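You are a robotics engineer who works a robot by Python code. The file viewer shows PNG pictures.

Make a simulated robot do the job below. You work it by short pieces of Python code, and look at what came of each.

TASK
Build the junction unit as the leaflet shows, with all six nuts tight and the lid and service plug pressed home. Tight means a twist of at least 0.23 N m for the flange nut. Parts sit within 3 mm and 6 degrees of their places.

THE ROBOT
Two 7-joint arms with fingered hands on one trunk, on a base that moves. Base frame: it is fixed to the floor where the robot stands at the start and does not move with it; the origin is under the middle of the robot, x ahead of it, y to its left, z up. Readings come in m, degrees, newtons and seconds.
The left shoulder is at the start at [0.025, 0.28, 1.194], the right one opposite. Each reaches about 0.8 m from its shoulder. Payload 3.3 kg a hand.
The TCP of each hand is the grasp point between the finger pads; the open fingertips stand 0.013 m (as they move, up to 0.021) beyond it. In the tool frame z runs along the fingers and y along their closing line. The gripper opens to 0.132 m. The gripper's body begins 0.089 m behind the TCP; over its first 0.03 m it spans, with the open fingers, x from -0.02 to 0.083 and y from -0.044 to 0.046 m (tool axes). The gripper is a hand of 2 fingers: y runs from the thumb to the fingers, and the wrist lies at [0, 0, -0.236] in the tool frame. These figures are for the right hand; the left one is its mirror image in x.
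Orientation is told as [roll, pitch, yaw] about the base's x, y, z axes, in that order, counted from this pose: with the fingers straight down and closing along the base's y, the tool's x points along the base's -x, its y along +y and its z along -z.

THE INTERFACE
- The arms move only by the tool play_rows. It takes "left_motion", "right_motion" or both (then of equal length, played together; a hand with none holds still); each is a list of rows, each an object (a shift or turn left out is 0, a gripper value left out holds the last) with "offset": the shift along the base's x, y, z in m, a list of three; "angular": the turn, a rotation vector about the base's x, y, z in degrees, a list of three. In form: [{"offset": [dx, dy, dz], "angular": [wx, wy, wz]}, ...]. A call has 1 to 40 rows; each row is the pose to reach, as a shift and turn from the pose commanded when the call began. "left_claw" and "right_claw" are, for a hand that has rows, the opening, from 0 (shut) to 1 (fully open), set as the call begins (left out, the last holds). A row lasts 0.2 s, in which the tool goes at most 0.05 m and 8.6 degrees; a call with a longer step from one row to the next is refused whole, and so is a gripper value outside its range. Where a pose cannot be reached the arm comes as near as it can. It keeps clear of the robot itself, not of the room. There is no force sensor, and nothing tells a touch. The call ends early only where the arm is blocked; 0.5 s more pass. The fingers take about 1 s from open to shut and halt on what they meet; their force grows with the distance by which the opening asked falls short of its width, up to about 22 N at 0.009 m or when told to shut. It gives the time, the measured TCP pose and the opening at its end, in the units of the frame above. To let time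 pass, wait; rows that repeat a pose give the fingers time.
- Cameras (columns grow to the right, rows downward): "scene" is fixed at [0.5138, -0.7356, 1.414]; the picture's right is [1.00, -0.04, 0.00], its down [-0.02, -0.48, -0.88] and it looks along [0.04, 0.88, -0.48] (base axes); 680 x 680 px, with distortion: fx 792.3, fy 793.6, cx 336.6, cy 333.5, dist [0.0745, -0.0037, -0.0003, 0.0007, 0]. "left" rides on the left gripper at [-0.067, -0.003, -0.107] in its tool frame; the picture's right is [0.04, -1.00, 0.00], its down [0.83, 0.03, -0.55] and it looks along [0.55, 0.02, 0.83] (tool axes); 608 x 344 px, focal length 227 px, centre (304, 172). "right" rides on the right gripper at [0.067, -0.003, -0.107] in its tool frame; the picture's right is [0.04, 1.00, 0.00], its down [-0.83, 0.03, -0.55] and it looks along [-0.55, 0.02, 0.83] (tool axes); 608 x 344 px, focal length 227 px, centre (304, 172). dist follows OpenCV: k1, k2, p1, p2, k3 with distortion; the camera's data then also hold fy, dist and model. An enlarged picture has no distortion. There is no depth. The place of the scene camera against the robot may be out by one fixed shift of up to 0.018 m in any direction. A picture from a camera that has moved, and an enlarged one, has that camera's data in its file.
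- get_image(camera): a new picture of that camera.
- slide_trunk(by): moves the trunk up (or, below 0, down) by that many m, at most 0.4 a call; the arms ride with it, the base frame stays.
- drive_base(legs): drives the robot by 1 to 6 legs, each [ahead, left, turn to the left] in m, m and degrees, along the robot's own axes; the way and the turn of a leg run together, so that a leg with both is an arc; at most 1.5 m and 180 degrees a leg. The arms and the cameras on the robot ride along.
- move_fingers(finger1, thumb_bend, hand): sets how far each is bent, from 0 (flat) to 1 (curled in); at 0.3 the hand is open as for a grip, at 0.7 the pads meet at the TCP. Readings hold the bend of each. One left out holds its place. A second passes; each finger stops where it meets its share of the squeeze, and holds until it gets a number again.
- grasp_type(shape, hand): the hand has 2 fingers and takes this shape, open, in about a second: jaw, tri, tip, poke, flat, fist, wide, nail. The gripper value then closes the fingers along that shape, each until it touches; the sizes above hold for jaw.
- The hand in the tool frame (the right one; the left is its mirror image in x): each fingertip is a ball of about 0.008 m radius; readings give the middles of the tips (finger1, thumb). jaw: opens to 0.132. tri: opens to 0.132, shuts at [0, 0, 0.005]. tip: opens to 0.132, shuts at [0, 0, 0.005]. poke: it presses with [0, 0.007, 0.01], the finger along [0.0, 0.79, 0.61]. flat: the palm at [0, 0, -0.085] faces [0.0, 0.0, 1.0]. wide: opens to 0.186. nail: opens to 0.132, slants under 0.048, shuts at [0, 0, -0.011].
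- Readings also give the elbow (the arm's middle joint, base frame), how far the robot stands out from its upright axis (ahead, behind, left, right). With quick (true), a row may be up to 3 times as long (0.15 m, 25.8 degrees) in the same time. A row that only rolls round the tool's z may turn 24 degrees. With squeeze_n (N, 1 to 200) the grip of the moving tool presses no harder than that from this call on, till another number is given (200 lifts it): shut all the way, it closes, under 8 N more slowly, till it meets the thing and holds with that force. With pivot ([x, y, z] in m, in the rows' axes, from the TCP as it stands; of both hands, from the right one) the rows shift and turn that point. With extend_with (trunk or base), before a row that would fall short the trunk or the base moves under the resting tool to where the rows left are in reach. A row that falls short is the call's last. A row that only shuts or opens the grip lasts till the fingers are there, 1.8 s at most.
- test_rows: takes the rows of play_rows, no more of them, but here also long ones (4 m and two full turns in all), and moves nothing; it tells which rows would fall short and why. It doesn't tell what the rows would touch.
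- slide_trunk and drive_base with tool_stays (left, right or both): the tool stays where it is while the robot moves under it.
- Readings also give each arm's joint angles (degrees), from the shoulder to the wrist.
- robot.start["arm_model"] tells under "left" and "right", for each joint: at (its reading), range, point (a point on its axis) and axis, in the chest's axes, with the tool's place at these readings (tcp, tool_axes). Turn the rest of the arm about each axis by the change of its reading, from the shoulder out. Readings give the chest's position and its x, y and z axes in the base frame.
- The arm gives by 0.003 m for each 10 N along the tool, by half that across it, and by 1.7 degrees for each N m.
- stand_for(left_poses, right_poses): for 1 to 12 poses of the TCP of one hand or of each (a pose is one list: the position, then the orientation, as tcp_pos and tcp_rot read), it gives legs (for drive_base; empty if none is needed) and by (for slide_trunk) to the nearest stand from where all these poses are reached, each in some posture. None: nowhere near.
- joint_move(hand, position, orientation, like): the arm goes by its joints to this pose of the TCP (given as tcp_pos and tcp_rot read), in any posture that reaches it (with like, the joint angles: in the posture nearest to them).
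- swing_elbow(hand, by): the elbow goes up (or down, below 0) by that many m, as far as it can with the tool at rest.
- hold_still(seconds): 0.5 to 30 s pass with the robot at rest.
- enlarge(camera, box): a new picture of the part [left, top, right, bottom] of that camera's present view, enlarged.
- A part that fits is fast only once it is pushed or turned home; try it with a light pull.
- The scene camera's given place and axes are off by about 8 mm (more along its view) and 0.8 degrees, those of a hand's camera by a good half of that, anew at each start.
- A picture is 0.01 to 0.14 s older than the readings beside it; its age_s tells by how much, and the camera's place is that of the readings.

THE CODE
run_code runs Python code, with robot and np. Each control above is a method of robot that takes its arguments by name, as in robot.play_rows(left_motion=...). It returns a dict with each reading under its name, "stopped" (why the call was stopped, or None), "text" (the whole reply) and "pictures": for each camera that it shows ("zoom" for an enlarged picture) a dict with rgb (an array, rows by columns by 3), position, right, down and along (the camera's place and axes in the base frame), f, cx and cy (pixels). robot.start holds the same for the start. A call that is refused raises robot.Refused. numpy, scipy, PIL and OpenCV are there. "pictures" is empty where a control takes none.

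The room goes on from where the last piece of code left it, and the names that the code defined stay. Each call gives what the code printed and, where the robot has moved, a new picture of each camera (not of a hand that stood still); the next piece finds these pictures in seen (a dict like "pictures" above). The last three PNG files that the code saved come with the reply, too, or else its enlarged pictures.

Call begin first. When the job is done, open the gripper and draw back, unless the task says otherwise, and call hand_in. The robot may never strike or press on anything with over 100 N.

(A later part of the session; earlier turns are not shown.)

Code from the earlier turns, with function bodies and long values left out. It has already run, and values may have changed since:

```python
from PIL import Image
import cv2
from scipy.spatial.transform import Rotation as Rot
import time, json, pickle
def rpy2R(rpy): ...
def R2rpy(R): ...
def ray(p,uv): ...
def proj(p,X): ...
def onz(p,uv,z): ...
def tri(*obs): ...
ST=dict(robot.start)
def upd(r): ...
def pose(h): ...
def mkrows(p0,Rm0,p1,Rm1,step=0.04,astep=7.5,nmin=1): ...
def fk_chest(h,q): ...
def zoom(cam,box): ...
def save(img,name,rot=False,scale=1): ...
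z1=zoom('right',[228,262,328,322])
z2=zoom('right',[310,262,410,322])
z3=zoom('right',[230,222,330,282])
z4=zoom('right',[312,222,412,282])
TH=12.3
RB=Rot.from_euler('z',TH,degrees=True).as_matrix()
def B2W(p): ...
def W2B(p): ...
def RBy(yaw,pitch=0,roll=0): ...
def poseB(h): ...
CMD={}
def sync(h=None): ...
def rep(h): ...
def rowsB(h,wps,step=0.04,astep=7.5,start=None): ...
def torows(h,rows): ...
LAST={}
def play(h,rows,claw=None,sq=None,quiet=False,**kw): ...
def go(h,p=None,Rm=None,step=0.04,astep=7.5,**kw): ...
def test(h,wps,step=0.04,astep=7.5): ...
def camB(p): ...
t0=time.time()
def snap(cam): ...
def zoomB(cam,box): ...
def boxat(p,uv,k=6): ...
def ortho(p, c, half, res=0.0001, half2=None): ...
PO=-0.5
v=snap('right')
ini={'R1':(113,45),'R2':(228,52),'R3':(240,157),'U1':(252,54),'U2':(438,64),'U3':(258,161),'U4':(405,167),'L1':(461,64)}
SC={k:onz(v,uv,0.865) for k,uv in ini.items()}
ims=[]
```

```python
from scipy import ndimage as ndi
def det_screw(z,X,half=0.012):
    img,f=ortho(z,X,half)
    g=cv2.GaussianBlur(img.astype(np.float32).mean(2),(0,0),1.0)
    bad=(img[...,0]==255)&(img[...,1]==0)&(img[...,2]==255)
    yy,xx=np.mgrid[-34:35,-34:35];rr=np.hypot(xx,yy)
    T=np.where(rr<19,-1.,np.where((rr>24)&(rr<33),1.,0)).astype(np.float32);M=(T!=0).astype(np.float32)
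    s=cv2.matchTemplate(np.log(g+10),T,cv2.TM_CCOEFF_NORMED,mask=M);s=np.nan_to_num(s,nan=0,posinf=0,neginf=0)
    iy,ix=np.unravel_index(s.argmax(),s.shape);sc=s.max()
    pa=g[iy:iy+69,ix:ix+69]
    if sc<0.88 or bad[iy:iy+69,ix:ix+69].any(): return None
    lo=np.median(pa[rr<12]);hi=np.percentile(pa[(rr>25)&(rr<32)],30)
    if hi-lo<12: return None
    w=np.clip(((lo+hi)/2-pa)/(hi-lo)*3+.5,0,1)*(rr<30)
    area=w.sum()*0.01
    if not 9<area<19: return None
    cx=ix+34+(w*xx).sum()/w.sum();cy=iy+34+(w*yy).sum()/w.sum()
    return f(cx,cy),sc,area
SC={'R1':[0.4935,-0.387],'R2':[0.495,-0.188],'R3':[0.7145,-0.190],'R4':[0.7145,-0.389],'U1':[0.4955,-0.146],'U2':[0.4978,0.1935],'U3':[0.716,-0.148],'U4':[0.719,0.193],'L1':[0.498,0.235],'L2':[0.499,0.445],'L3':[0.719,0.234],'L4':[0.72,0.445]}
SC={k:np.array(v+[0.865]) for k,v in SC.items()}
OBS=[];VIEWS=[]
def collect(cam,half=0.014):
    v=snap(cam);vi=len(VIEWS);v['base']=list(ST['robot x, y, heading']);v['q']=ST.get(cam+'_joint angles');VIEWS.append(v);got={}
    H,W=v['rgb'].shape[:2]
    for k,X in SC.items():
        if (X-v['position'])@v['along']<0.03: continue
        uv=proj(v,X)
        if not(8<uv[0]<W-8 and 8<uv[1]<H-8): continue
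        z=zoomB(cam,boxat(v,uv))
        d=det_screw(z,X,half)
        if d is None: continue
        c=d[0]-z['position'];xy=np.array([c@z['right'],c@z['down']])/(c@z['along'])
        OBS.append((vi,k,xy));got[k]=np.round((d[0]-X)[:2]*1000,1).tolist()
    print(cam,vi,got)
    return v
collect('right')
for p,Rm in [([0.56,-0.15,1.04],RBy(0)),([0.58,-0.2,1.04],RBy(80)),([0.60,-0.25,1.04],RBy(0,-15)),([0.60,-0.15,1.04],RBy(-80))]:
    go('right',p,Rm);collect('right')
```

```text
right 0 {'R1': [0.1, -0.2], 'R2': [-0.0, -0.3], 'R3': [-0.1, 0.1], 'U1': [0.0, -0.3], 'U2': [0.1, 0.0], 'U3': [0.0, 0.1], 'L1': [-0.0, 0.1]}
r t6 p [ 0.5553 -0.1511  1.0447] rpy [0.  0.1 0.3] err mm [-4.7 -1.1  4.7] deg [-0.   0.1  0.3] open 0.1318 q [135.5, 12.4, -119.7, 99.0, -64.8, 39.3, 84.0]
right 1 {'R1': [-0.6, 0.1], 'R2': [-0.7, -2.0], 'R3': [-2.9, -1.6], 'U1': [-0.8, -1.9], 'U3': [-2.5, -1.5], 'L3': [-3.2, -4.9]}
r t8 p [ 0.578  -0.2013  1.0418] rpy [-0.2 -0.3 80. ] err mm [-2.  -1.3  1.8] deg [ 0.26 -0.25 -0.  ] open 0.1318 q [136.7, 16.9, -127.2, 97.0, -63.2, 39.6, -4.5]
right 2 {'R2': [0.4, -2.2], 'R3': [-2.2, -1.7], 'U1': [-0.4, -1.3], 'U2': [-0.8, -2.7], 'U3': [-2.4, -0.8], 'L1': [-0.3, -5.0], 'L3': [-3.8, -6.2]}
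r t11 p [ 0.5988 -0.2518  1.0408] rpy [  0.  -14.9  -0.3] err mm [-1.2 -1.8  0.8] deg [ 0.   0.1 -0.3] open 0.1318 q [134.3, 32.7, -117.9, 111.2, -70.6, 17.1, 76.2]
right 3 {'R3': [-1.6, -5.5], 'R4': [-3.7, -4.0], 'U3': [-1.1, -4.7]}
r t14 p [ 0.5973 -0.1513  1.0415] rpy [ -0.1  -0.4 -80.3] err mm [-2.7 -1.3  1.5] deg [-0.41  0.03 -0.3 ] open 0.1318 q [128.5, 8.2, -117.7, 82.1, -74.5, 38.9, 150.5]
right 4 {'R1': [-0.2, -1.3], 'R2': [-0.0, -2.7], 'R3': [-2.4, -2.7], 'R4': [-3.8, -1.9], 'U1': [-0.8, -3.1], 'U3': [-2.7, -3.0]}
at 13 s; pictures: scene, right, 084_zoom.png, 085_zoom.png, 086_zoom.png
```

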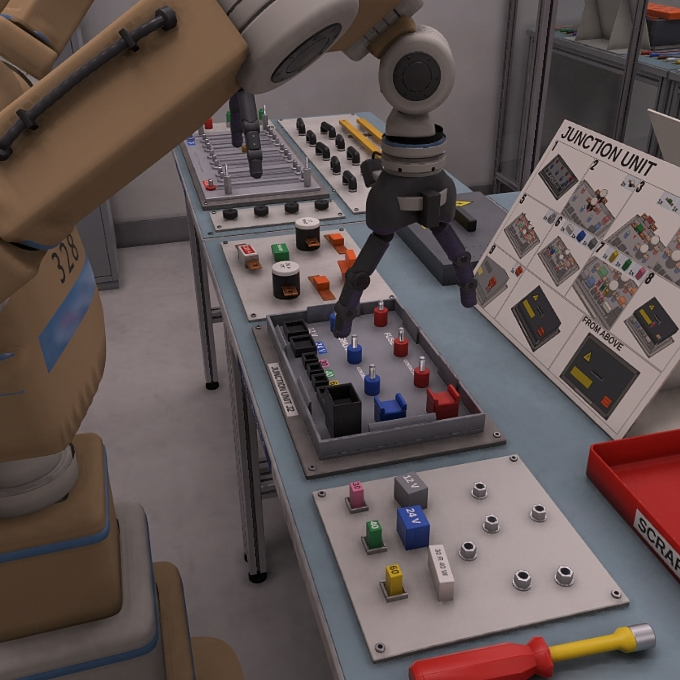

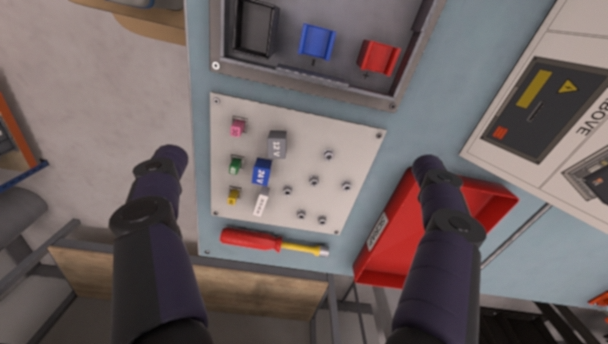

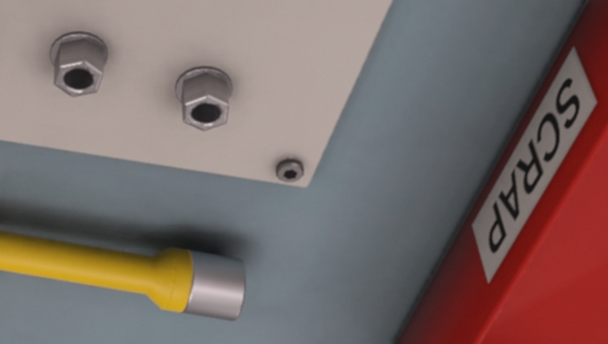

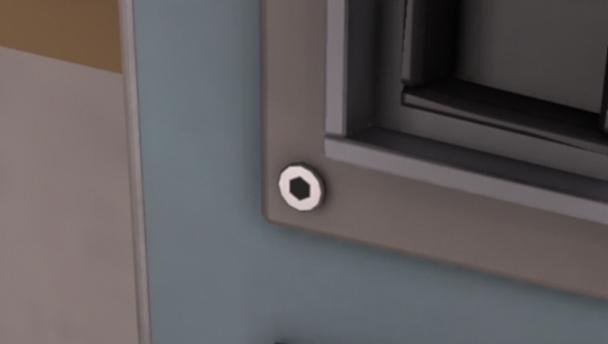

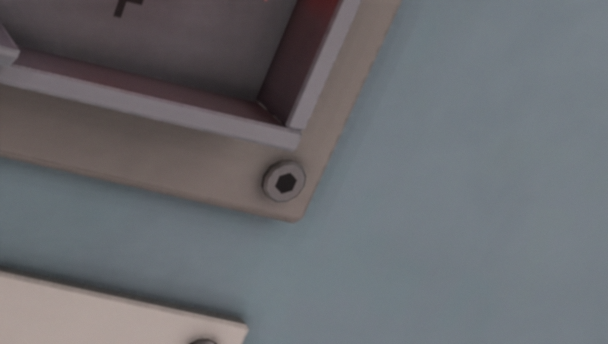

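```python
for i in range(3):
    upd(robot.hold_still(seconds=0.5));rep('right')
for i in range(3):
    play('right',[tuple(CMD['right'])]*2)
for d in [(0.003,0,0),(0,0.003,0),(0,0,0.003),(-0.003,0,0),(0,-0.003,0),(0,0,-0.003)]:
    go('right',CMD['right'][0]+d)
    v=snap('right');print(v['position'],v['age_s'])
print(LAST['r']['text'])
```

```text
r t14 p [ 0.5972 -0.1514  1.0415] rpy [ -0.1  -0.4 -80.3] err mm [-2.8 -1.4  1.5] deg [-0.41  0.03 -0.3 ] open 0.1318 q [128.5, 8.2, -117.7, 82.2, -74.6, 38.9, 150.5]
r t14 p [ 0.5972 -0.1515  1.0416] rpy [ -0.1  -0.4 -80.3] err mm [-2.8 -1.5  1.6] deg [-0.41  0.03 -0.3 ] open 0.1318 q [128.6, 8.3, -117.7, 82.2, -74.6, 38.9, 150.5]
r t15 p [ 0.5972 -0.1515  1.0415] rpy [ -0.1  -0.4 -80.3] err mm [-2.8 -1.5  1.5] deg [-0.41  0.03 -0.3 ] open 0.1318 q [128.6, 8.3, -117.7, 82.2, -74.6, 38.9, 150.5]
r t15 p [ 0.5973 -0.1514  1.0415] rpy [ -0.1  -0.4 -80.3] err mm [-2.7 -1.4  1.5] deg [-0.41  0.03 -0.3 ] open 0.1318 q [128.6, 8.3, -117.7, 82.2, -74.6, 38.9, 150.5]
r t16 p [ 0.5972 -0.1515  1.0415] rpy [ -0.1  -0.4 -80.3] err mm [-2.8 -1.5  1.5] deg [-0.41  0.03 -0.3 ] open 0.1318 q [128.6, 8.3, -117.7, 82.2, -74.6, 38.9, 150.5]
r t16 p [ 0.5972 -0.1515  1.0415] rpy [ -0.1  -0.4 -80.3] err mm [-2.8 -1.5  1.5] deg [-0.41  0.03 -0.3 ] open 0.1318 q [128.6, 8.3, -117.7, 82.2, -74.6, 38.9, 150.5]
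r t17 p [ 0.6007 -0.1514  1.0408] rpy [ -0.1  -0.4 -80.3] err mm [-2.3 -1.4  0.8] deg [-0.41  0.03 -0.3 ] open 0.1318 q [128.5, 7.9, -118.1, 81.3, -74.6, 39.2, 149.9]
[ 0.5866 -0.086   1.1501] 0.051
r t18 p [ 0.6002 -0.1486  1.0401] rpy [ -0.1  -0.4 -80.3] err mm [-2.8 -1.6  0.1] deg [-0.41  0.03 -0.3 ] open 0.1318 q [128.3, 7.4, -118.0, 80.8, -74.6, 39.3, 150.0]
[ 0.5868 -0.0833  1.1478] 0.019
r t18 p [ 0.6013 -0.1482  1.0447] rpy [ -0.1  -0.4 -80.3] err mm [-1.7 -1.2  1.7] deg [-0.41  0.03 -0.3 ] open 0.1318 q [128.7, 7.2, -118.1, 80.3, -74.9, 39.8, 149.5]
[ 0.5879 -0.0824  1.1517] 0.02
r t19 p [ 0.5995 -0.1487  1.0452] rpy [ -0.1  -0.4 -80.2] err mm [-0.5 -1.7  2.2] deg [-0.41  0.03 -0.2 ] open 0.1318 q [128.7, 7.5, -117.5, 81.2, -75.0, 39.4, 150.2]
[ 0.5858 -0.0818  1.1528] 0.022
r t19 p [ 0.5983 -0.1507  1.0445] rpy [ -0.1  -0.4 -80.3] err mm [-1.7 -0.7  1.5] deg [-0.41  0.03 -0.3 ] open 0.1318 q [128.8, 8.0, -117.5, 81.7, -75.0, 39.2, 150.1]
[ 0.5847 -0.0847  1.1516] 0.023
r t20 p [ 0.5988 -0.1497  1.0417] rpy [ -0.1  -0.4 -80.2] err mm [-1.2  0.3  1.7] deg [-0.41  0.03 -0.2 ] open 0.1318 q [128.4, 8.1, -117.5, 81.8, -74.8, 38.8, 150.3]
[ 0.5853 -0.0853  1.1493] 0.024
t: 19.6
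left_tcp_pos: [0.4397, 0.3393, 1.1072]
left_tcp_rot: [0.0, 0.0, 12.4]
left_opening: 0.1317
left_shape: jaw
left_bend: [0.3, 0.3]
left_fingertips: [[-0.0003, 0.0737, 0.0045], [0.0, -0.0754, 0.0052]]
left_joint angles: [142.5, 30.7, -108.9, 111.0, -83.6, 43.2, -104.6]
left_elbow: [0.2696, 0.4764, 1.3932]
right_tcp_pos: [0.6169, -0.0187, 1.0417]
right_tcp_rot: [-0.1, -0.4, -67.9]
right_opening: 0.1318
right_shape: jaw
right_bend: [0.3, 0.3]
right_fingertips: [[-0.0002, 0.074, 0.0052], [0.0005, -0.0738, 0.0052]]
right_joint angles: [128.4, 8.1, -117.5, 81.8, -74.8, 38.8, 150.3]
right_elbow: [0.4861, -0.1964, 1.36]
right joints allow a turn about the tool's z of: [20.0, -340.0]
trunk travel left (down, up): [-0.475, 0.286]
robot x, y, heading: [0.1643, 0.0374, 12.2]
stands out: [0.513, 0.294, 0.472, 0.365]
chest position: [0.1738, 0.0391, 1.1927]
chest axes: [[0.9761, 0.2151, -0.0296], [-0.2153, 0.9766, -0.0006], [0.0288, 0.007, 0.9996]]
at 20 s; pictures: scene
```

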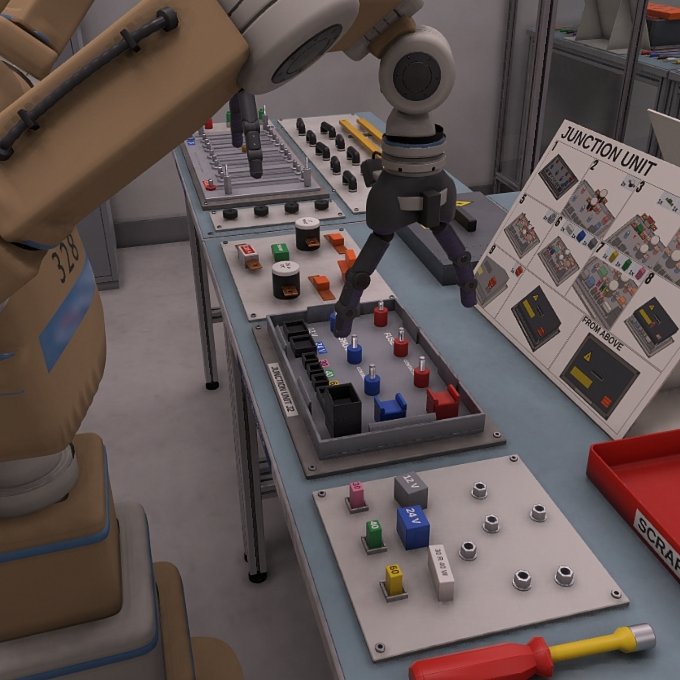

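```python
def blank():
    Image.new('RGB',(8,8)).save('x.png')
collect('right')
for p,Rm in [([0.58,-0.12,1.0],RBy(-40)),([0.56,-0.1,1.0],RBy(0,0,-15)),([0.56,-0.13,1.0],RBy(40,10,0)),([0.62,-0.25,1.0],RBy(100,0,10)),([0.6,-0.25,1.02],RBy(170)),([0.6,-0.30,1.0],RBy(90)),([0.55,-0.30,0.98],RBy(0,15,0)),([0.5,-0.30,1.1],RBy(0,0,0))]:
    t=test('right',[(p,Rm)])
    if 'every row' not in t: print(p,t[:150]);continue
    go('right',p,Rm);collect('right')
collect('scene',0.022)
blank()
```

```text
right 5 {'R1': [-0.8, -3.7], 'R2': [-0.6, -4.0], 'R3': [-2.2, -3.8], 'R4': [-3.4, -4.0], 'U1': [-1.4, -4.3], 'U3': [-2.6, -4.0]}
r t21 p [ 0.5796 -0.1208  1.0013] rpy [ -0.2  -0.1 -40.1] err mm [-0.4 -0.8  1.3] deg [-0.22  0.05 -0.1 ] open 0.1318 q [128.1, 5.2, -121.6, 90.2, -62.3, 36.1, 123.9]
right 6 {'R1': [-0.6, -1.1], 'R2': [-0.5, -2.6], 'R3': [-2.3, -2.6], 'R4': [-3.9, -1.8], 'U1': [-1.0, -3.1], 'U3': [-2.0, -3.0]}
r t23 p [ 0.5586 -0.0995  1.0009] rpy [-15.1  -0.2  -0.3] err mm [-1.4  0.5  0.9] deg [-0.1 -0.2 -0.3] open 0.1318 q [127.7, -12.9, -121.9, 79.5, -75.3, 41.1, 82.4]
right 7 {'R1': [1.4, -0.5], 'R2': [1.3, -1.6], 'R3': [0.1, -1.3], 'U1': [1.2, -2.0], 'U3': [0.7, -1.7]}
r t25 p [ 0.5575 -0.1305  1.0012] rpy [-0.1 10.2 39.7] err mm [-2.5 -0.5  1.2] deg [-0.2   0.09 -0.28] open 0.1318 q [129.0, -2.2, -127.6, 84.6, -64.4, 47.6, 40.5]
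right 8 {'R2': [1.6, -1.9], 'R3': [-2.4, -1.0], 'U1': [1.0, -2.0], 'U2': [0.3, -4.9], 'U3': [-2.1, -1.1], 'L1': [0.5, -6.8]}
r t28 p [ 0.6182 -0.2511  1.0019] rpy [  9.8  -0.3 100.1] err mm [-1.8 -1.1  1.9] deg [ 0.33 -0.14  0.1 ] open 0.1318 q [125.6, 8.1, -142.0, 69.8, -66.9, 53.9, -47.8]
right 9 {'R2': [1.9, -2.0], 'R3': [-0.5, -1.9], 'U1': [0.4, -0.5]}
r t30 p [ 0.5964 -0.2531  1.0219] rpy [  0.1   0.  169.9] err mm [-3.6 -3.1  1.9] deg [-0.1   0.02 -0.1 ] open 0.1318 q [132.9, 22.1, -129.8, 93.3, -66.3, 36.2, -104.4]
right 10 {'R1': [-2.0, -2.1], 'R2': [-1.8, -2.9], 'U1': [-3.2, -2.0]}
r t32 p [ 0.5957 -0.3008  1.0006] rpy [-0.1  0.  89.9] err mm [-4.3 -0.8  0.6] deg [-0.  -0.1 -0.1] open 0.1318 q [128.2, 31.2, -126.1, 93.2, -73.1, 29.7, -33.2]
right 11 {'R2': [1.0, -4.2], 'R3': [-2.6, -4.7], 'U1': [0.0, -2.5], 'U3': [-2.8, -3.1]}
r t36 p [ 0.548  -0.3029  0.9795] rpy [-0.3 15.1 -0.5] err mm [-2.  -2.9 -0.5] deg [-0.29  0.1  -0.42] open 0.1318 q [124.8, 26.4, -131.1, 88.4, -77.0, 42.2, 51.6]
right 12 {'R1': [0.8, -3.9], 'R2': [1.3, -7.1], 'R3': [-2.2, -7.0], 'R4': [-4.7, -4.4], 'U1': [1.1, -6.0]}
r t37 p [ 0.4952 -0.299   1.1008] rpy [0.1 0.2 0.1] err mm [-4.8  1.   0.8] deg [0.1 0.2 0.1] open 0.1318 q [153.7, 37.4, -126.4, 115.4, -77.0, 44.4, 67.5]
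right 13 {'R1': [-0.2, -4.9], 'R2': [-0.4, -5.3], 'R3': [-1.1, -4.5], 'R4': [-2.8, -4.3], 'U1': [-0.3, -4.0], 'U3': [-0.6, -3.2], 'L3': [-2.0, -4.8]}
scene 14 {'R1': [5.2, -3.3], 'R2': [3.1, -1.7], 'R3': [6.1, 4.8], 'R4': [6.7, 1.9], 'U1': [2.9, 1.6], 'U2': [-0.5, 3.5], 'U3': [5.9, 8.2], 'L1': [-1.3, 0.9], 'L3': [0.3, 9.0]}
at 37 s; pictures: scene, right, x.png
```

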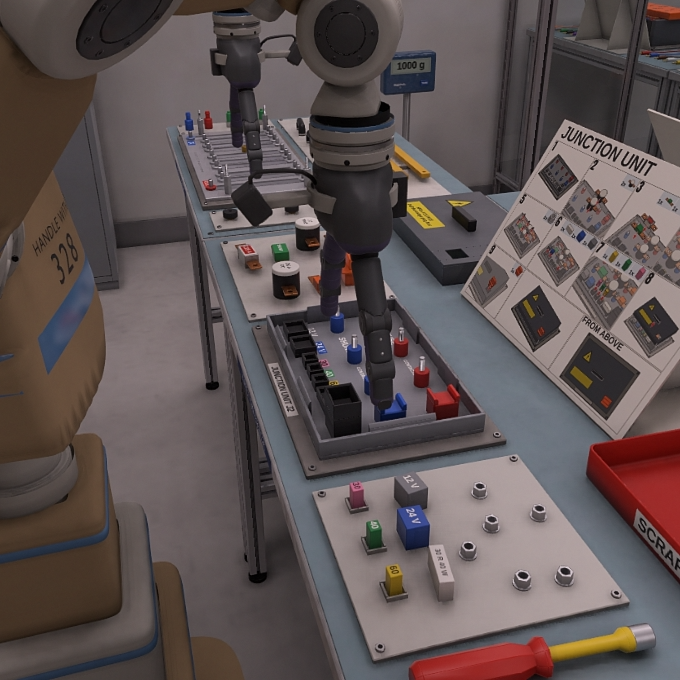

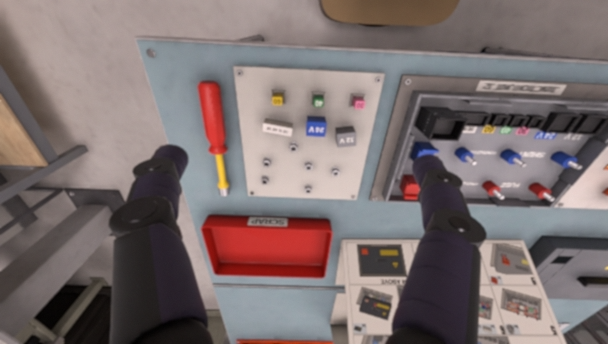

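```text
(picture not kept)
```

```python
sync('left')
collect('left')
for p,Rm in [([0.6,0.25,1.08],RBy(0)),([0.62,0.2,1.03],RBy(0)),([0.6,0.2,1.03],RBy(-45)),([0.6,0.18,1.03],RBy(-90)),([0.58,0.15,1.03],RBy(-90,0,0)),([0.58,0.25,1.03],RBy(-135,0,10)),([0.56,0.25,1.03],RBy(-180,-15,0)),([0.56,0.33,1.03],RBy(-180,10,0)),([0.6,0.3,1.03],RBy(-90,0,-15)),([0.6,0.33,1.03],RBy(0,-10,0)),([0.6,0.25,1.03],RBy(60,0,0)),([0.6,0.3,1.03],RBy(0,0,0))]:
    t=test('left',[(p,Rm)])
    if 'every row' not in t: print(p,t[:250]);continue
    go('left',p,Rm);collect('left')
blank()
```

```text
left 15 {}
l t39 p [0.5965 0.2463 1.0823] rpy [0.1 0.  0.1] err mm [-3.5 -3.7  2.3] deg [0.1 0.  0.1] open 0.1317 q [139.4, 18.1, -130.6, 86.3, -71.7, 46.1, -120.9]
left 16 {'U2': [-2.0, 10.2]}
l t40 p [0.618  0.1991 1.0315] rpy [0.1 0.  0.1] err mm [-2.  -0.9  1.5] deg [0.1 0.  0.1] open 0.1317 q [130.3, 11.4, -128.0, 81.4, -67.4, 41.6, -114.6]
left 17 {}
l t42 p [0.5974 0.2009 1.0289] rpy [ -0.1   0.4 -45.1] err mm [-2.6  0.9 -1.1] deg [ 0.21  0.35 -0.1 ] open 0.1317 q [134.3, 13.0, -131.0, 90.4, -60.6, 41.3, -152.5]
left 18 {'U2': [7.0, 7.4], 'L1': [7.9, 7.4], 'L3': [3.4, 8.0]}
[0.6, 0.18, 1.03] left hand would fall short: row 5, 6 (row 5: joint 3, 7 at its end (1 is at the shoulder); short by 0.002 m and 5.0 degrees; another posture of the arm reaches the last pose; with extend_with the robot looks for a place from which the rows are in rea
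[0.58, 0.15, 1.03] left hand would fall short: row 6 (row 6: joint 3, 7 at its end (1 is at the shoulder); short by 0.003 m and 3.0 degrees; another posture of the arm reaches the last pose; with extend_with the robot looks for a place from which the rows are in reach)
[0.58, 0.25, 1.03] left hand would fall short: row 5, 6, 7, 8, 9, 10, 11, 12, 13 (row 5: joint 3, 7 at its end (1 is at the shoulder); short by 0.003 m and 4.0 degrees; another posture of the arm reaches the last pose; with extend_with the robot looks for a place from 
[0.56, 0.25, 1.03] left hand would fall short: row 5, 6, 7, 8, 9, 10, 11, 12, 13, 14, 15, 16, 17, 18, 19 (row 5: joint 3, 7 at its end (1 is at the shoulder); short by 0.004 m and 7.0 degrees; another posture of the arm reaches the last pose; with extend_with the robot
[0.56, 0.33, 1.03] left hand would fall short: row 5, 6, 7, 8, 9, 10, 11, 12, 13, 14, 15, 16, 17, 18, 19 (row 5: joint 3, 7 at its end (1 is at the shoulder); short by 0.008 m and 7.0 degrees; another posture of the arm reaches the last pose; with extend_with the robot
[0.6, 0.3, 1.03] left hand would fall short: row 3, 4, 5, 6, 7 (row 3: joint 3, 7 at its end (1 is at the shoulder); short by 0.005 m and 2.0 degrees; another posture of the arm reaches the last pose; with extend_with the robot looks for a place from which the rows a
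l t45 p [0.5965 0.3302 1.0304] rpy [-0.3 -9.6 -0.1] err mm [-3.5  0.2  0.4] deg [-0.3   0.4  -0.15] open 0.1317 q [137.2, 39.9, -128.3, 104.0, -70.1, 22.7, -121.2]
left 19 {}
l t48 p [0.5988 0.2495 1.0295] rpy [ 0.   0.1 60. ] err mm [-1.2 -0.5 -0.5] deg [-0.09  0.05 -0.  ] open 0.1317 q [131.4, 22.2, -125.5, 90.6, -71.5, 36.1, -57.4]
left 20 {'U2': [-10.4, 5.1], 'L1': [-9.5, 6.4]}
l t50 p [0.5974 0.2977 1.0302] rpy [-0.3  0.2 -0.1] err mm [-2.6 -2.3  0.2] deg [-0.3  0.2 -0.1] open 0.1317 q [135.3, 26.9, -133.8, 91.3, -68.4, 37.9, -123.5]
left 21 {'U2': [-1.3, 11.0]}
at 50 s; pictures: scene, left, x.png
```

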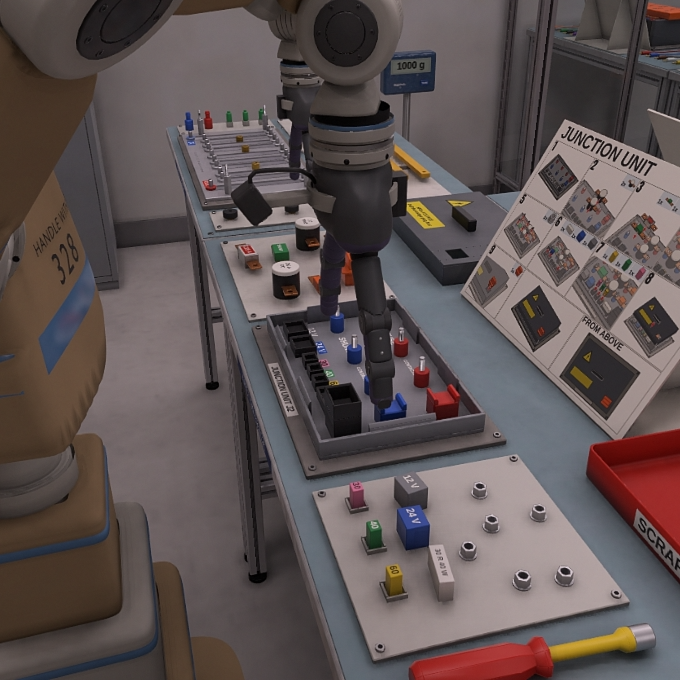

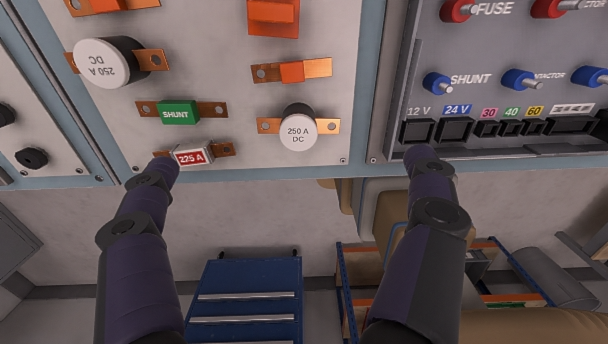

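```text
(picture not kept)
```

```python
from scipy.optimize import least_squares
def camR(p): 
    M=np.stack([p['right'],p['down'],p['along']],1);U,_,Vt=np.linalg.svd(M);return U@Vt
NOM={}
for h in('left','right'):
    vs=[v for v in VIEWS if v['cam']==h]
    ts=np.array([v['tcp'][1].T@(v['position']-v['tcp'][0]) for v in vs]);Rs=Rot.from_matrix([v['tcp'][1].T@camR(v) for v in vs])
    NOM[h]=(ts.mean(0),Rs.mean().as_matrix());print(h,ts.mean(0),ts.std(0),(Rs*Rs.mean().inv()).as_rotvec(degrees=True).std(0))
SC['L2']=np.array([0.498,0.447,0.865]);SC['L4']=np.array([0.716,0.445,0.865])
v=snap('left');print(onz(v,(135,167),0.865),onz(v,(343,160),0.865),onz(v,(373,160),0.865))
SC['L2']=onz(v,(135,167),0.865)-[0,0.011,0];SC['L4'][1]=SC['L2'][1]
for p,Rm in [([0.62,0.3,1.05],RBy(0,-5)),([0.6,0.25,1.05],RBy(90,0,0)),([0.58,0.2,1.03],RBy(135,0,0)),([0.55,0.22,1.05],RBy(180,0,0)),([0.56,0.33,1.03],RBy(180,10,0)),([0.58,0.33,1.03],RBy(230,0,10)),([0.6,0.35,1.03],RBy(270,0,0)),([0.58,0.15,1.03],RBy(270,0,-10)),([0.56,0.15,1.03],RBy(200,-15,0)),([0.56,0.3,1.08],RBy(180,0,0))]:
    t=test('left',[(p,Rm)])
    if 'every row' not in t: print(p,t[:250]);continue
    go('left',p,Rm);collect('left',0.022)
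blank()
```

```text
left [-0.0667 -0.0019 -0.1074] [0.0008 0.0006 0.0008] [0.0969 0.1168 0.0771]
right [ 0.0666 -0.003  -0.1075] [0.0008 0.0008 0.001 ] [0.0881 0.0818 0.0819]
[0.5014 0.5426 0.865 ] [0.4997 0.2474 0.865 ] [0.4978 0.2053 0.865 ]
l t50 p [0.6168 0.2988 1.0489] rpy [-0.  -5.  -0.1] err mm [-3.2 -1.2 -1.1] deg [-0.  -0.  -0.1] open 0.1317 q [137.3, 27.0, -132.9, 91.0, -67.7, 35.1, -123.0]
left 22 {'U2': [0.0, 12.5], 'L1': [1.0, 13.6], 'L4': [1.6, 14.3]}
l t53 p [0.5976 0.25   1.0506] rpy [-0.1 -0.1 90.1] err mm [-2.4  0.   0.6] deg [ 0.1 -0.1  0.1] open 0.1317 q [133.0, 21.9, -124.1, 88.8, -74.8, 37.9, -29.7]
left 23 {'R1': [-6.3, 9.1], 'R2': [-7.4, 6.9], 'R3': [-10.2, 11.4], 'R4': [-10.9, 15.0], 'U1': [-8.6, 3.7], 'U2': [-10.2, 1.1], 'U3': [-10.9, 8.1], 'U4': [-12.7, 1.8], 'L1': [-9.6, 2.6], 'L3': [-13.3, 3.5]}
l t55 p [0.5781 0.2013 1.0299] rpy [  0.1  -0.1 135.2] err mm [-1.9  1.3 -0.1] deg [-0.    0.14  0.2 ] open 0.1317 q [129.7, 18.9, -118.2, 94.9, -72.8, 34.5, 27.3]
left 24 {'R1': [-5.0, -2.8], 'R3': [-8.4, 2.0], 'U2': [-7.3, -5.9], 'U4': [-11.0, -5.7], 'L3': [-12.2, -4.5]}
l t56 p [0.5471 0.2204 1.05  ] rpy [  -0.4    0.1 -179.9] err mm [-2.9  0.4  0. ] deg [ 0.4 -0.1  0.1] open 0.1317 q [136.6, 23.9, -119.3, 104.9, -71.4, 36.6, 76.2]
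left 25 {'R3': [0.1, -6.3], 'U2': [-1.1, -8.1], 'U4': [-3.7, -8.5], 'L1': [-1.3, -7.3], 'L2': [-3.6, -10.7], 'L3': [-5.3, -7.2], 'L4': [-3.0, -12.1]}
l t58 p [0.5583 0.3314 1.0305] rpy [ -0.3  10.  180. ] err mm [-1.7  1.4  0.5] deg [ 0.3  -0.    0.05] open 0.1317 q [141.2, 44.4, -127.6, 115.7, -71.3, 21.0, 65.3]
left 26 {'U4': [-1.3, -7.3], 'L3': [-3.2, -4.8]}
l t60 p [0.5785 0.3314 1.0321] rpy [   9.9   -0.3 -129.7] err mm [-1.5  1.4  2.1] deg [-0.17  0.27  0.3 ] open 0.1317 q [136.1, 46.8, -123.9, 105.2, -72.6, 25.8, 106.2]
left 27 {'U4': [5.4, -4.3], 'L2': [4.2, -3.5], 'L3': [3.8, -2.0], 'L4': [6.3, -4.1]}
l t61 p [0.5984 0.3503 1.0315] rpy [ -0.4   0.  -89.8] err mm [-1.6  0.3  1.5] deg [-0.   0.4  0.2] open 0.1317 q [132.9, 33.3, -131.0, 86.5, -77.2, 34.7, 134.9]
left 28 {'L2': [7.7, 2.8], 'L4': [9.4, 3.4]}
l t63 p [0.5778 0.1508 1.0321] rpy [-10.2   0.  -90. ] err mm [-2.2  0.8  2.1] deg [-0.   0.2  0. ] open 0.1317 q [126.6, 2.6, -124.0, 73.0, -76.5, 51.7, 152.4]
left 29 {'U2': [10.5, 0.7], 'U4': [6.9, 0.9], 'L1': [11.1, 0.1], 'L2': [9.1, -4.9], 'L4': [9.8, -3.3]}
l t66 p [0.5561 0.1496 1.0308] rpy [  -0.2  -15.3 -160.2] err mm [-3.9 -0.4  0.8] deg [ 0.08  0.35 -0.25] open 0.1317 q [131.8, 6.7, -132.4, 83.3, -56.6, 58.7, 94.7]
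left 30 {'R3': [2.4, -1.5], 'U2': [2.9, -8.6], 'U4': [-1.8, -8.6], 'L1': [3.0, -8.9], 'L2': [0.2, -15.5], 'L3': [-3.2, -8.3], 'L4': [-1.1, -16.2]}
l t67 p [0.5559 0.3031 1.0781] rpy [  0.2   0.1 180. ] err mm [-4.1  3.1 -1.9] deg [-0.2 -0.1 -0. ] open 0.1317 q [147.9, 29.3, -136.5, 101.6, -68.3, 43.2, 60.4]
left 31 {'R3': [1.8, -4.4], 'U2': [0.5, -6.5], 'U4': [-1.9, -6.7], 'L1': [0.4, -5.0], 'L2': [-1.9, -6.9], 'L3': [-3.3, -4.7]}
at 67 s; pictures: scene, left, x.png
```

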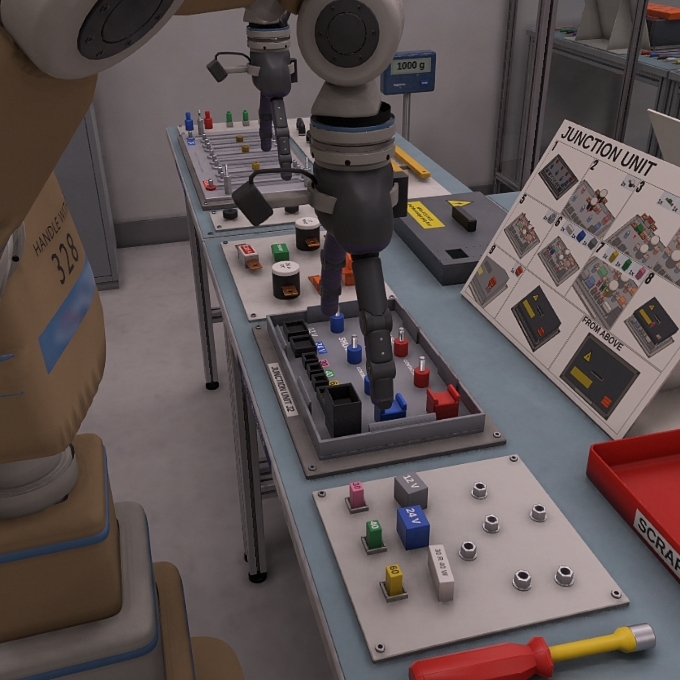

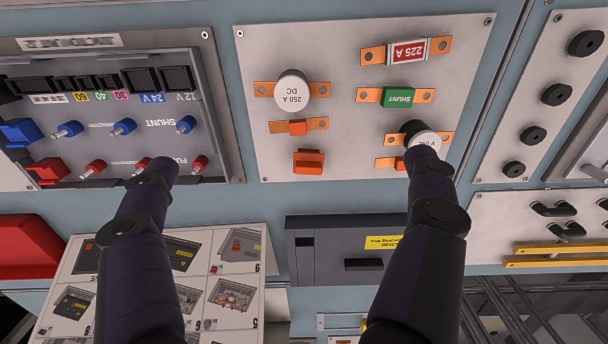

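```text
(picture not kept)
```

```python
def rv2R(v): return Rot.from_rotvec(v).as_matrix()
def meas_tcp(v):
    h=v['cam'];t,Rn=NOM[h]
    R2=camR(v)@Rn.T;p2=v['position']-R2@t
    Rm=Rot.from_matrix([R2,v['tcp'][1]]).mean().as_matrix()
    return (p2+v['tcp'][0])/2,Rm
def BA(fitf=True):
    keys=list(SC);used=sorted(set(o[0] for o in OBS))
    M={i:(meas_tcp(VIEWS[i]) if VIEWS[i]['cam']!='scene' else (VIEWS[i]['position'],camR(VIEWS[i]))) for i in used}
    nk=len(keys)*3;vi={i:nk+15+6*j for j,i in enumerate(used)}
    x0=np.zeros(nk+15+6*len(used));x0[:nk]=np.array([SC[k] for k in keys]).ravel()
    ho={'left':nk,'right':nk+6};fo={'left':nk+12,'right':nk+13,'scene':nk+14}
    def cams(x):
        C={}
        for i in used:
            d=x[vi[i]:vi[i]+6];p=M[i][0]+d[:3];Rm=rv2R(d[3:])@M[i][1];h=VIEWS[i]['cam']
            if h!='scene':
                e=x[ho[h]:ho[h]+6];p=p+Rm@(NOM[h][0]+e[:3]);Rm=Rm@rv2R(e[3:])@NOM[h][1]
            C[i]=(p,Rm)
        return C
    def res(x,split=False):
        C=cams(x);r1=[];r2=[]
        for i,k,xy in OBS:
            j=keys.index(k)*3;c=C[i][1].T@(x[j:j+3]-C[i][0]);h=VIEWS[i]['cam']
            r1.append((c[:2]/c[2]*(1+x[fo[h]])-xy)/(0.0003 if h!='scene' else 0.0001))
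        for i in used:
            d=x[vi[i]:vi[i]+6]
            r2.append(d/([0.0005]*3+[0.0013]*3) if VIEWS[i]['cam']!='scene' else d/0.05)
        r3=x[nk+12:nk+15]/(0.01 if fitf else 1e-6)
        if split: return np.array(r1),np.array(r2)
        return np.concatenate([np.ravel(r1),np.ravel(r2),r3])
    s=least_squares(res,x0,loss='soft_l1',f_scale=2,x_scale=0.001)
    x=s.x;r1,r2=res(x,True)
    cov=np.linalg.inv(s.jac.T@s.jac);sd=np.sqrt(np.diag(cov))
    print('img rms',np.sqrt((r1**2).mean()),'max',np.abs(r1).max(),'pose rms',np.sqrt((r2**2).mean(0)),'f',x[nk+12:nk+15],sd[nk+12:nk+15])
    for h in ho: print(h,x[ho[h]:ho[h]+3]*1000,np.degrees(x[ho[h]+3:ho[h]+6]),'sd',sd[ho[h]:ho[h]+3]*1000)
    for j,k in enumerate(keys): print(k,x[3*j:3*j+3],sd[3*j:3*j+3]*1000)
    HE={h:(NOM[h][0]+x[ho[h]:ho[h]+3],rv2R(x[ho[h]+3:ho[h]+6])@NOM[h][1]) for h in ho}
    return {k:x[3*j:3*j+3].copy() for j,k in enumerate(keys)},HE,cams(x),r1,r2,used
out=BA(True)
out=BA(False)
for i,r in zip(out[5],out[4]): print(i,VIEWS[i]['cam'],np.round(r[:3]*0.5,2),np.round(np.degrees(r[3:]*0.0013),2))
```

```text
img rms 0.14549354209810794 max 0.45685308968325633 pose rms [0.5843 0.8059 0.7476 0.4546 0.4353 0.827 ] f [-0.0001  0.0003 -0.0005] [0.0013 0.0011 0.0018]
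left [-2.7704 -8.1196 -0.9154] [0.4099 0.1703 0.2531] sd [0.3771 0.2518 0.9901]
right [ 2.2589  1.943  -1.2097] [0.1807 0.1569 0.0358] sd [0.318  0.2481 0.9832]
R1 [ 0.4909 -0.3926  0.8599] [0.2617 0.2883 0.9461]
R2 [ 0.4924 -0.1905  0.8598] [0.1792 0.1799 0.9307]
R3 [ 0.7145 -0.1922  0.8597] [0.1882 0.1903 0.9351]
R4 [ 0.713  -0.3943  0.8597] [0.2782 0.3012 0.9492]
U1 [ 0.4928 -0.1475  0.8617] [0.1659 0.1698 0.9312]
U2 [0.4954 0.1947 0.8617] [0.1618 0.162  0.9492]
U3 [ 0.7149 -0.1492  0.8616] [0.18   0.1789 0.9375]
U4 [0.7175 0.193  0.8615] [0.1956 0.1705 0.9563]
L1 [0.4957 0.2377 0.8597] [0.1754 0.17   0.9533]
L2 [0.4981 0.5401 0.8594] [0.3055 0.5415 1.1002]
L3 [0.7178 0.2361 0.8596] [0.1905 0.1767 0.9507]
L4 [0.7203 0.5384 0.8593] [0.3915 0.5489 1.0428]
img rms 0.146206346653145 max 0.4571951620907048 pose rms [0.5849 0.8045 0.7465 0.462  0.4325 0.8286] f [-0.  0. -0.] [0. 0. 0.]
left [-2.7782 -8.1128 -0.9331] [0.4115 0.1702 0.2536] sd [0.2392 0.2493 0.9611]
right [ 2.1901  1.9287 -1.1257] [0.1782 0.1608 0.036 ] sd [0.2161 0.2448 0.9206]
R1 [ 0.4909 -0.3926  0.8598] [0.26   0.2703 0.938 ]
R2 [ 0.4924 -0.1905  0.8597] [0.1779 0.1795 0.928 ]
R3 [ 0.7146 -0.1922  0.8596] [0.1875 0.1885 0.9318]
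R4 [ 0.713  -0.3943  0.8597] [0.2694 0.2823 0.9428]
U1 [ 0.4928 -0.1475  0.8617] [0.1644 0.1683 0.929 ]
U2 [0.4954 0.1947 0.8617] [0.1605 0.1607 0.946 ]
U3 [ 0.7149 -0.1492  0.8616] [0.1791 0.1768 0.934 ]
U4 [0.7175 0.193  0.8615] [0.1945 0.17   0.9537]
L1 [0.4957 0.2378 0.8597] [0.1744 0.169  0.9502]
L2 [0.4981 0.5401 0.8594] [0.3026 0.5384 1.0985]
L3 [0.7178 0.2361 0.8596] [0.1893 0.1765 0.9481]
L4 [0.7203 0.5384 0.8593] [0.3863 0.5034 1.0354]
0 right [0.05 0.04 0.03] [-0.05  0.01 -0.06]
1 right [ 0.2  -0.9  -0.08] [-0.06 -0.02 -0.04]
2 right [-0.05  0.14 -0.14] [-0.01  0.07 -0.04]
3 right [-0.08  0.49  0.19] [-0.01 -0.    0.09]
4 right [ 0.2  -0.12  0.32] [0.01 0.02 0.06]
5 right [-0.21 -0.29 -0.31] [0.03 0.02 0.01]
6 right [ 0.38  0.03 -0.37] [ 0.   -0.    0.04]
7 right [-0.39  0.01 -0.43] [0.07 0.04 0.11]
8 right [-0.2   0.44  0.18] [ 0.01 -0.02 -0.11]
9 right [-0.1  -0.3  -0.22] [-0.02  0.03 -0.05]
10 right [ 0.22  0.48 -0.52] [ 0.01 -0.03 -0.05]
11 right [0.19 0.02 0.83] [ 0.04 -0.01  0.01]
12 right [-0.28  0.33  0.27] [0.05 0.02 0.2 ]
13 right [ 0.02 -0.42  0.41] [-0.04 -0.07 -0.11]
14 scene [-0.06 -0.03  0.02] [-0.    0.02 -0.02]
16 left [ 0.16  0.95 -0.17] [ 0.07 -0.02 -0.02]
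18 left [-0.25 -0.17  0.64] [-0.01  0.02  0.01]
20 left [ 0.41 -0.02 -0.17] [ 0.   -0.03  0.01]
21 left [ 0.12  1.06 -0.34] [ 0.07 -0.02 -0.02]
22 left [-0.31 -0.34 -0.34] [-0.06  0.04  0.01]
23 left [ 0.13 -0.37 -0.37] [ 0.   -0.04 -0.02]
24 left [ 0.21 -0.29  0.16] [-0.01 -0.02  0.02]
25 left [ 0.45 -0.06  0.05] [-0.01  0.01  0.02]
26 left [-0.32 -0.2  -0.31] [ 0.    0.04 -0.02]
27 left [ 0.11  0.24 -0.09] [ 0.02 -0.03  0.04]
28 left [ 0.15 -0.33 -0.05] [-0.03 -0.03  0.  ]
29 left [-0.82 -0.29 -0.17] [0.01 0.02 0.02]
30 left [0.36 0.07 0.97] [ 0.   -0.07  0.02]
31 left [-0.52  0.18  0.47] [ 0.04  0.03 -0.06]
at 67 s; pictures: none, as the robot has not moved
```

```python
SC0,HE,C_,_,_,_=out
ang=np.degrees(np.arctan2(*( (lambda d:(-d[0],d[1]))((SC0['U2']-SC0['U1'])+(SC0['U4']-SC0['U3'])))))
cen=np.mean([SC0[k] for k in('U1','U2','U3','U4')],0)*[1,1,0]
RBold=RB.copy();TH=12.3+ang;RB=Rot.from_euler('z',TH,degrees=True).as_matrix();OB=RBold@cen
print(TH,OB)
def P2B(p): return RB.T@(np.array(p,float)-OB)
def B2P(p): return RB@np.array(p,float)+OB
SC={k:P2B(RBold@X) for k,X in SC0.items()}
for k in SC: print(k,SC[k])
SCENE=(P2B(RBold@C_[14][0]),RB.T@RBold@C_[14][1])
for h in CMD: CMD[h]=[P2B(RBold@CMD[h][0]),RB.T@RBold@CMD[h][1]]
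def poseB(h):
    p,Rm=pose(h);return P2B(p),RB.T@Rm
def camB(p):
    q=dict(p);q['position']=P2B(p['position'])
    for k in('right','down','along'): q[k]=W2B(p[k])
    return q
def setcam(v,p,Rm):
    v['position']=np.array(p);v['right'],v['down'],v['along']=Rm[:,0].copy(),Rm[:,1].copy(),Rm[:,2].copy();return v
def zoomat(v,X,k=6):
    uv=proj(v,X) if len(X)==3 else X
    z=dict(zoom(v['cam'],boxat(v,uv,k)));z['cam']=v['cam'];z['T']=v.get('T')
    return setcam(z,v['position'],camR(v))
def look(cam,marks=True,verbose=True,maxn=5):
    v=snap(cam)
    if cam=='scene': return setcam(v,*SCENE)
    p0,Rm0=meas_tcp(v);t,Rc=HE[cam]
    setcam(v,p0+Rm0@t,Rm0@Rc);v['T']=(p0,Rm0);v['n']=0
    if not marks: return v
    obs=[];H,W=v['rgb'].shape[:2]
    for k,X in sorted(SC.items(),key=lambda kv:np.linalg.norm(kv[1]-v['position'])):
        if (X-v['position'])@v['along']<0.03 or np.linalg.norm(X-v['position'])>0.55: continue
        uv=proj(v,X)
        if not(6<uv[0]<W-6 and 6<uv[1]<H-6): continue
        z=zoomat(v,X);d=det_screw(z,X,0.009)
        if d is None: continue
        c=camR(v).T@(d[0]-v['position']);obs.append((k,c[:2]/c[2]))
        if len(obs)>=maxn: break
    def f(d):
        p=p0+d[:3];Rm=rv2R(d[3:])@Rm0;r=[]
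        for k,xy in obs:
            c=(Rm@Rc).T@(SC[k]-p-Rm@t);r+=list((c[:2]/c[2]-xy)/0.00025)
        return np.r_[r,d/([0.0005]*3+[0.001]*3)]
    s=least_squares(f,np.zeros(6),x_scale=0.001,loss='soft_l1',f_scale=3);d=s.x
    p=p0+d[:3];Rm=rv2R(d[3:])@Rm0
    setcam(v,p+Rm@t,Rm@Rc);v['T']=(p,Rm);v['n']=len(obs)
    if verbose: print('loc',cam,[k for k,_ in obs],'p',p,'rpy',np.round(R2rpy(Rm),2),'vs read',np.round(d[:3]*1000,1),'vs cmd',np.round((p-CMD[cam][0])*1000,1),'res %.1f'%(np.abs(s.fun[:2*len(obs)]).max() if obs else 0))
    return v
def mosaic(v,k=3,box=None):
    H,W=v['rgb'].shape[:2];box=box or [0,0,W,H]
    w,h=W/k,H/k;nx=int(np.ceil((box[2]-box[0])/(w*0.96)-0.05));ny=int(np.ceil((box[3]-box[1])/(h*0.96)-0.05))
    Wo,Ho=int((box[2]-box[0])*k),int((box[3]-box[1])*k)
    m=dict(v);m.pop('dist',None);m.pop('fy',None);m['f']=v['f']*k;m['cx']=(v['cx']-box[0])*k;m['cy']=(v['cy']-box[1])*k
    img=np.zeros((Ho,Wo,3),np.uint8)
    for cx in (np.linspace(box[0]+w/2,box[2]-w/2,nx) if nx>1 else [(box[0]+box[2])/2]):
        for cy in (np.linspace(box[1]+h/2,box[3]-h/2,ny) if ny>1 else [(box[1]+box[3])/2]):
            z=zoomat(v,(cx,cy),k);s=m['f']/z['f']
            A=np.array([[s,0,m['cx']-0.5-(z['cx']-0.5)*s],[0,s,m['cy']-0.5-(z['cy']-0.5)*s]])
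            wi=cv2.warpAffine(z['rgb'],A,(Wo,Ho),flags=cv2.INTER_CUBIC,borderMode=cv2.BORDER_REPLICATE)
            mk=cv2.warpAffine(np.ones(z['rgb'].shape[:2],np.uint8),A,(Wo,Ho),flags=cv2.INTER_NEAREST)>0
            img[mk]=wi[mk]
    m['rgb']=img;return m
def plan(p,c,hu,hv,res=0.0002,grid=0.01,gain=1.0):
    img,f=ortho(p,np.array(c,float),hu,res,hv);img=np.clip(img*gain,0,255).astype(np.uint8);H,W=img.shape[:2]
    for u in np.arange(np.ceil((c[0]-hu)/grid),(c[0]+hu)/grid):
        y=int(round((c[0]+hu-u*grid)/res-.5));cv2.line(img,(0,y),(8,y),(255,255,0),1);cv2.putText(img,'%d'%round(u*grid*1000),(10,y+4),0,0.35,(255,255,0),1)
        for w in np.arange(np.ceil((c[1]-hv)/grid),(c[1]+hv)/grid):
            x=int(round((c[1]+hv-w*grid)/res-.5));cv2.circle(img,(x,y),1,(255,255,0),-1)
    for w in np.arange(np.ceil((c[1]-hv)/grid),(c[1]+hv)/grid):
        x=int(round((c[1]+hv-w*grid)/res-.5));cv2.line(img,(x,0),(x,8),(255,255,0),1);cv2.putText(img,'%d'%round(w*grid*1000),(x-10,20),0,0.35,(255,255,0),1)
    return img
go('left',[-0.035,0.08,1.03],RBy(180,10))
v=look('left');mA=mosaic(v,3,[100,0,508,230]);save(mA['rgb'],'a.png',True)
```

```text
11.860018484713542 [0.5864 0.1511 0.    ]
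R1 [-0.1111 -0.4162  0.8598]
R2 [-0.1111 -0.2141  0.8597]
R3 [ 0.1111 -0.2141  0.8596]
R4 [ 0.111  -0.4163  0.8597]
U1 [-0.1111 -0.1711  0.8617]
U2 [-0.1111  0.1711  0.8617]
U3 [ 0.1111 -0.1711  0.8616]
U4 [0.1111 0.1711 0.8615]
L1 [-0.1111  0.2142  0.8597]
L2 [-0.1111  0.5165  0.8594]
L3 [0.111  0.2142 0.8596]
L4 [0.1112 0.5165 0.8593]
l t69 p [-0.0364  0.0795  1.0328] rpy [  -0.2    9.9 -179.7] err mm [-1.4 -0.5  2.8] deg [0.2  0.1  0.37] open 0.1317 q [134.6, 5.8, -116.5, 101.8, -61.0, 27.6, 95.1]
loc left ['U4', 'L3', 'R3'] p [-0.0368  0.08    1.0316] rpy [  -0.07    9.89 -179.71] vs read [-0.1 -0.2 -0.6] vs cmd [-1.8  0.   1.6] res 0.4
at 69 s; pictures: scene, left, a.png
```

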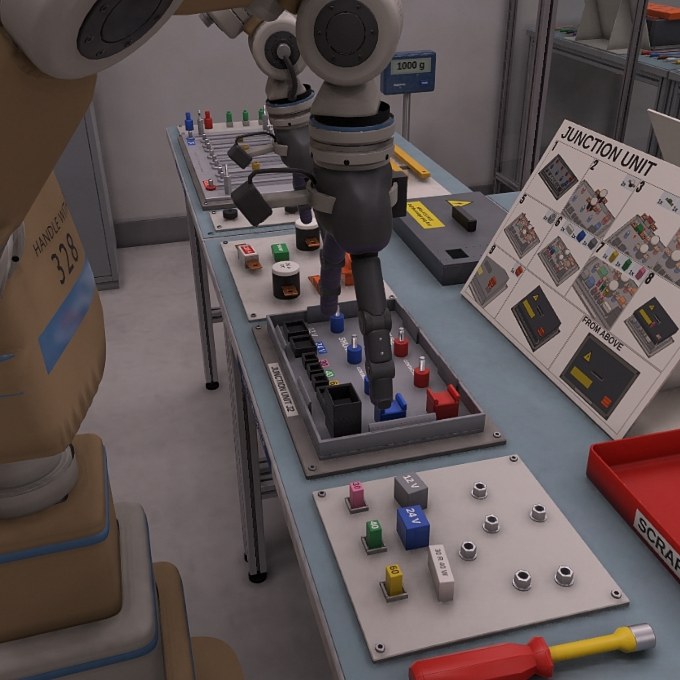

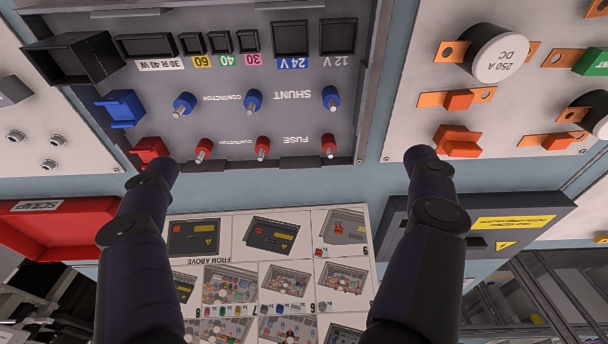

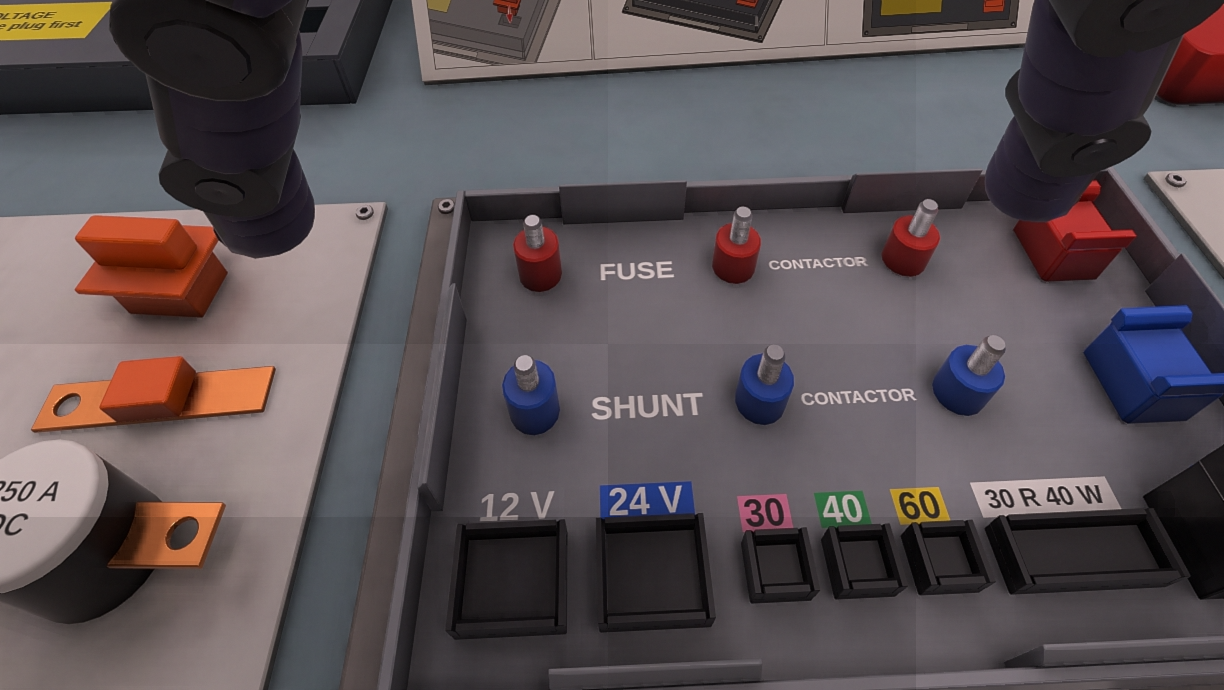

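```python
print(test('right',[([-0.3,-0.45,1.0],RBy(0))]))
go('right',[-0.25,-0.42,1.1],RBy(0));go('right',[-0.3,-0.45,1.0],RBy(0))
s=look('scene')
mS=mosaic(s,5,[240,280,510,480]);save(mS['rgb'],'a.png')
mS2=mosaic(s,6,[215,200,400,325]);save(mS2['rgb'],'b.png')
```

```text
right hand would fall short: row 4, 5, 6, 7 (row 4: joint 1, 4, 5 at its end (1 is at the shoulder); short by 0.011 m and 0.0 degrees; the last pose is in reach with the trunk moved by -0.15 m; with extend_with the robot looks for a place from which the rows are in reach)
r t70 p [-0.1886 -0.3764  1.1   ] rpy [0.1 0.2 0.5] err mm [61.4 43.6  0. ] deg [0.1  0.2  0.54] open 0.1318 q [168.8, 53.3, -128.7, 133.6, -84.8, 48.4, 67.3]
r t72 p [-0.2112 -0.3927  1.052 ] rpy [0.1 0.2 0.5] err mm [88.8 57.3 52. ] deg [0.1  0.2  0.54] open 0.1318 q [168.9, 62.0, -132.2, 144.2, -83.7, 41.8, 71.9]
at 72 s; pictures: scene, right, a.png, b.png
```

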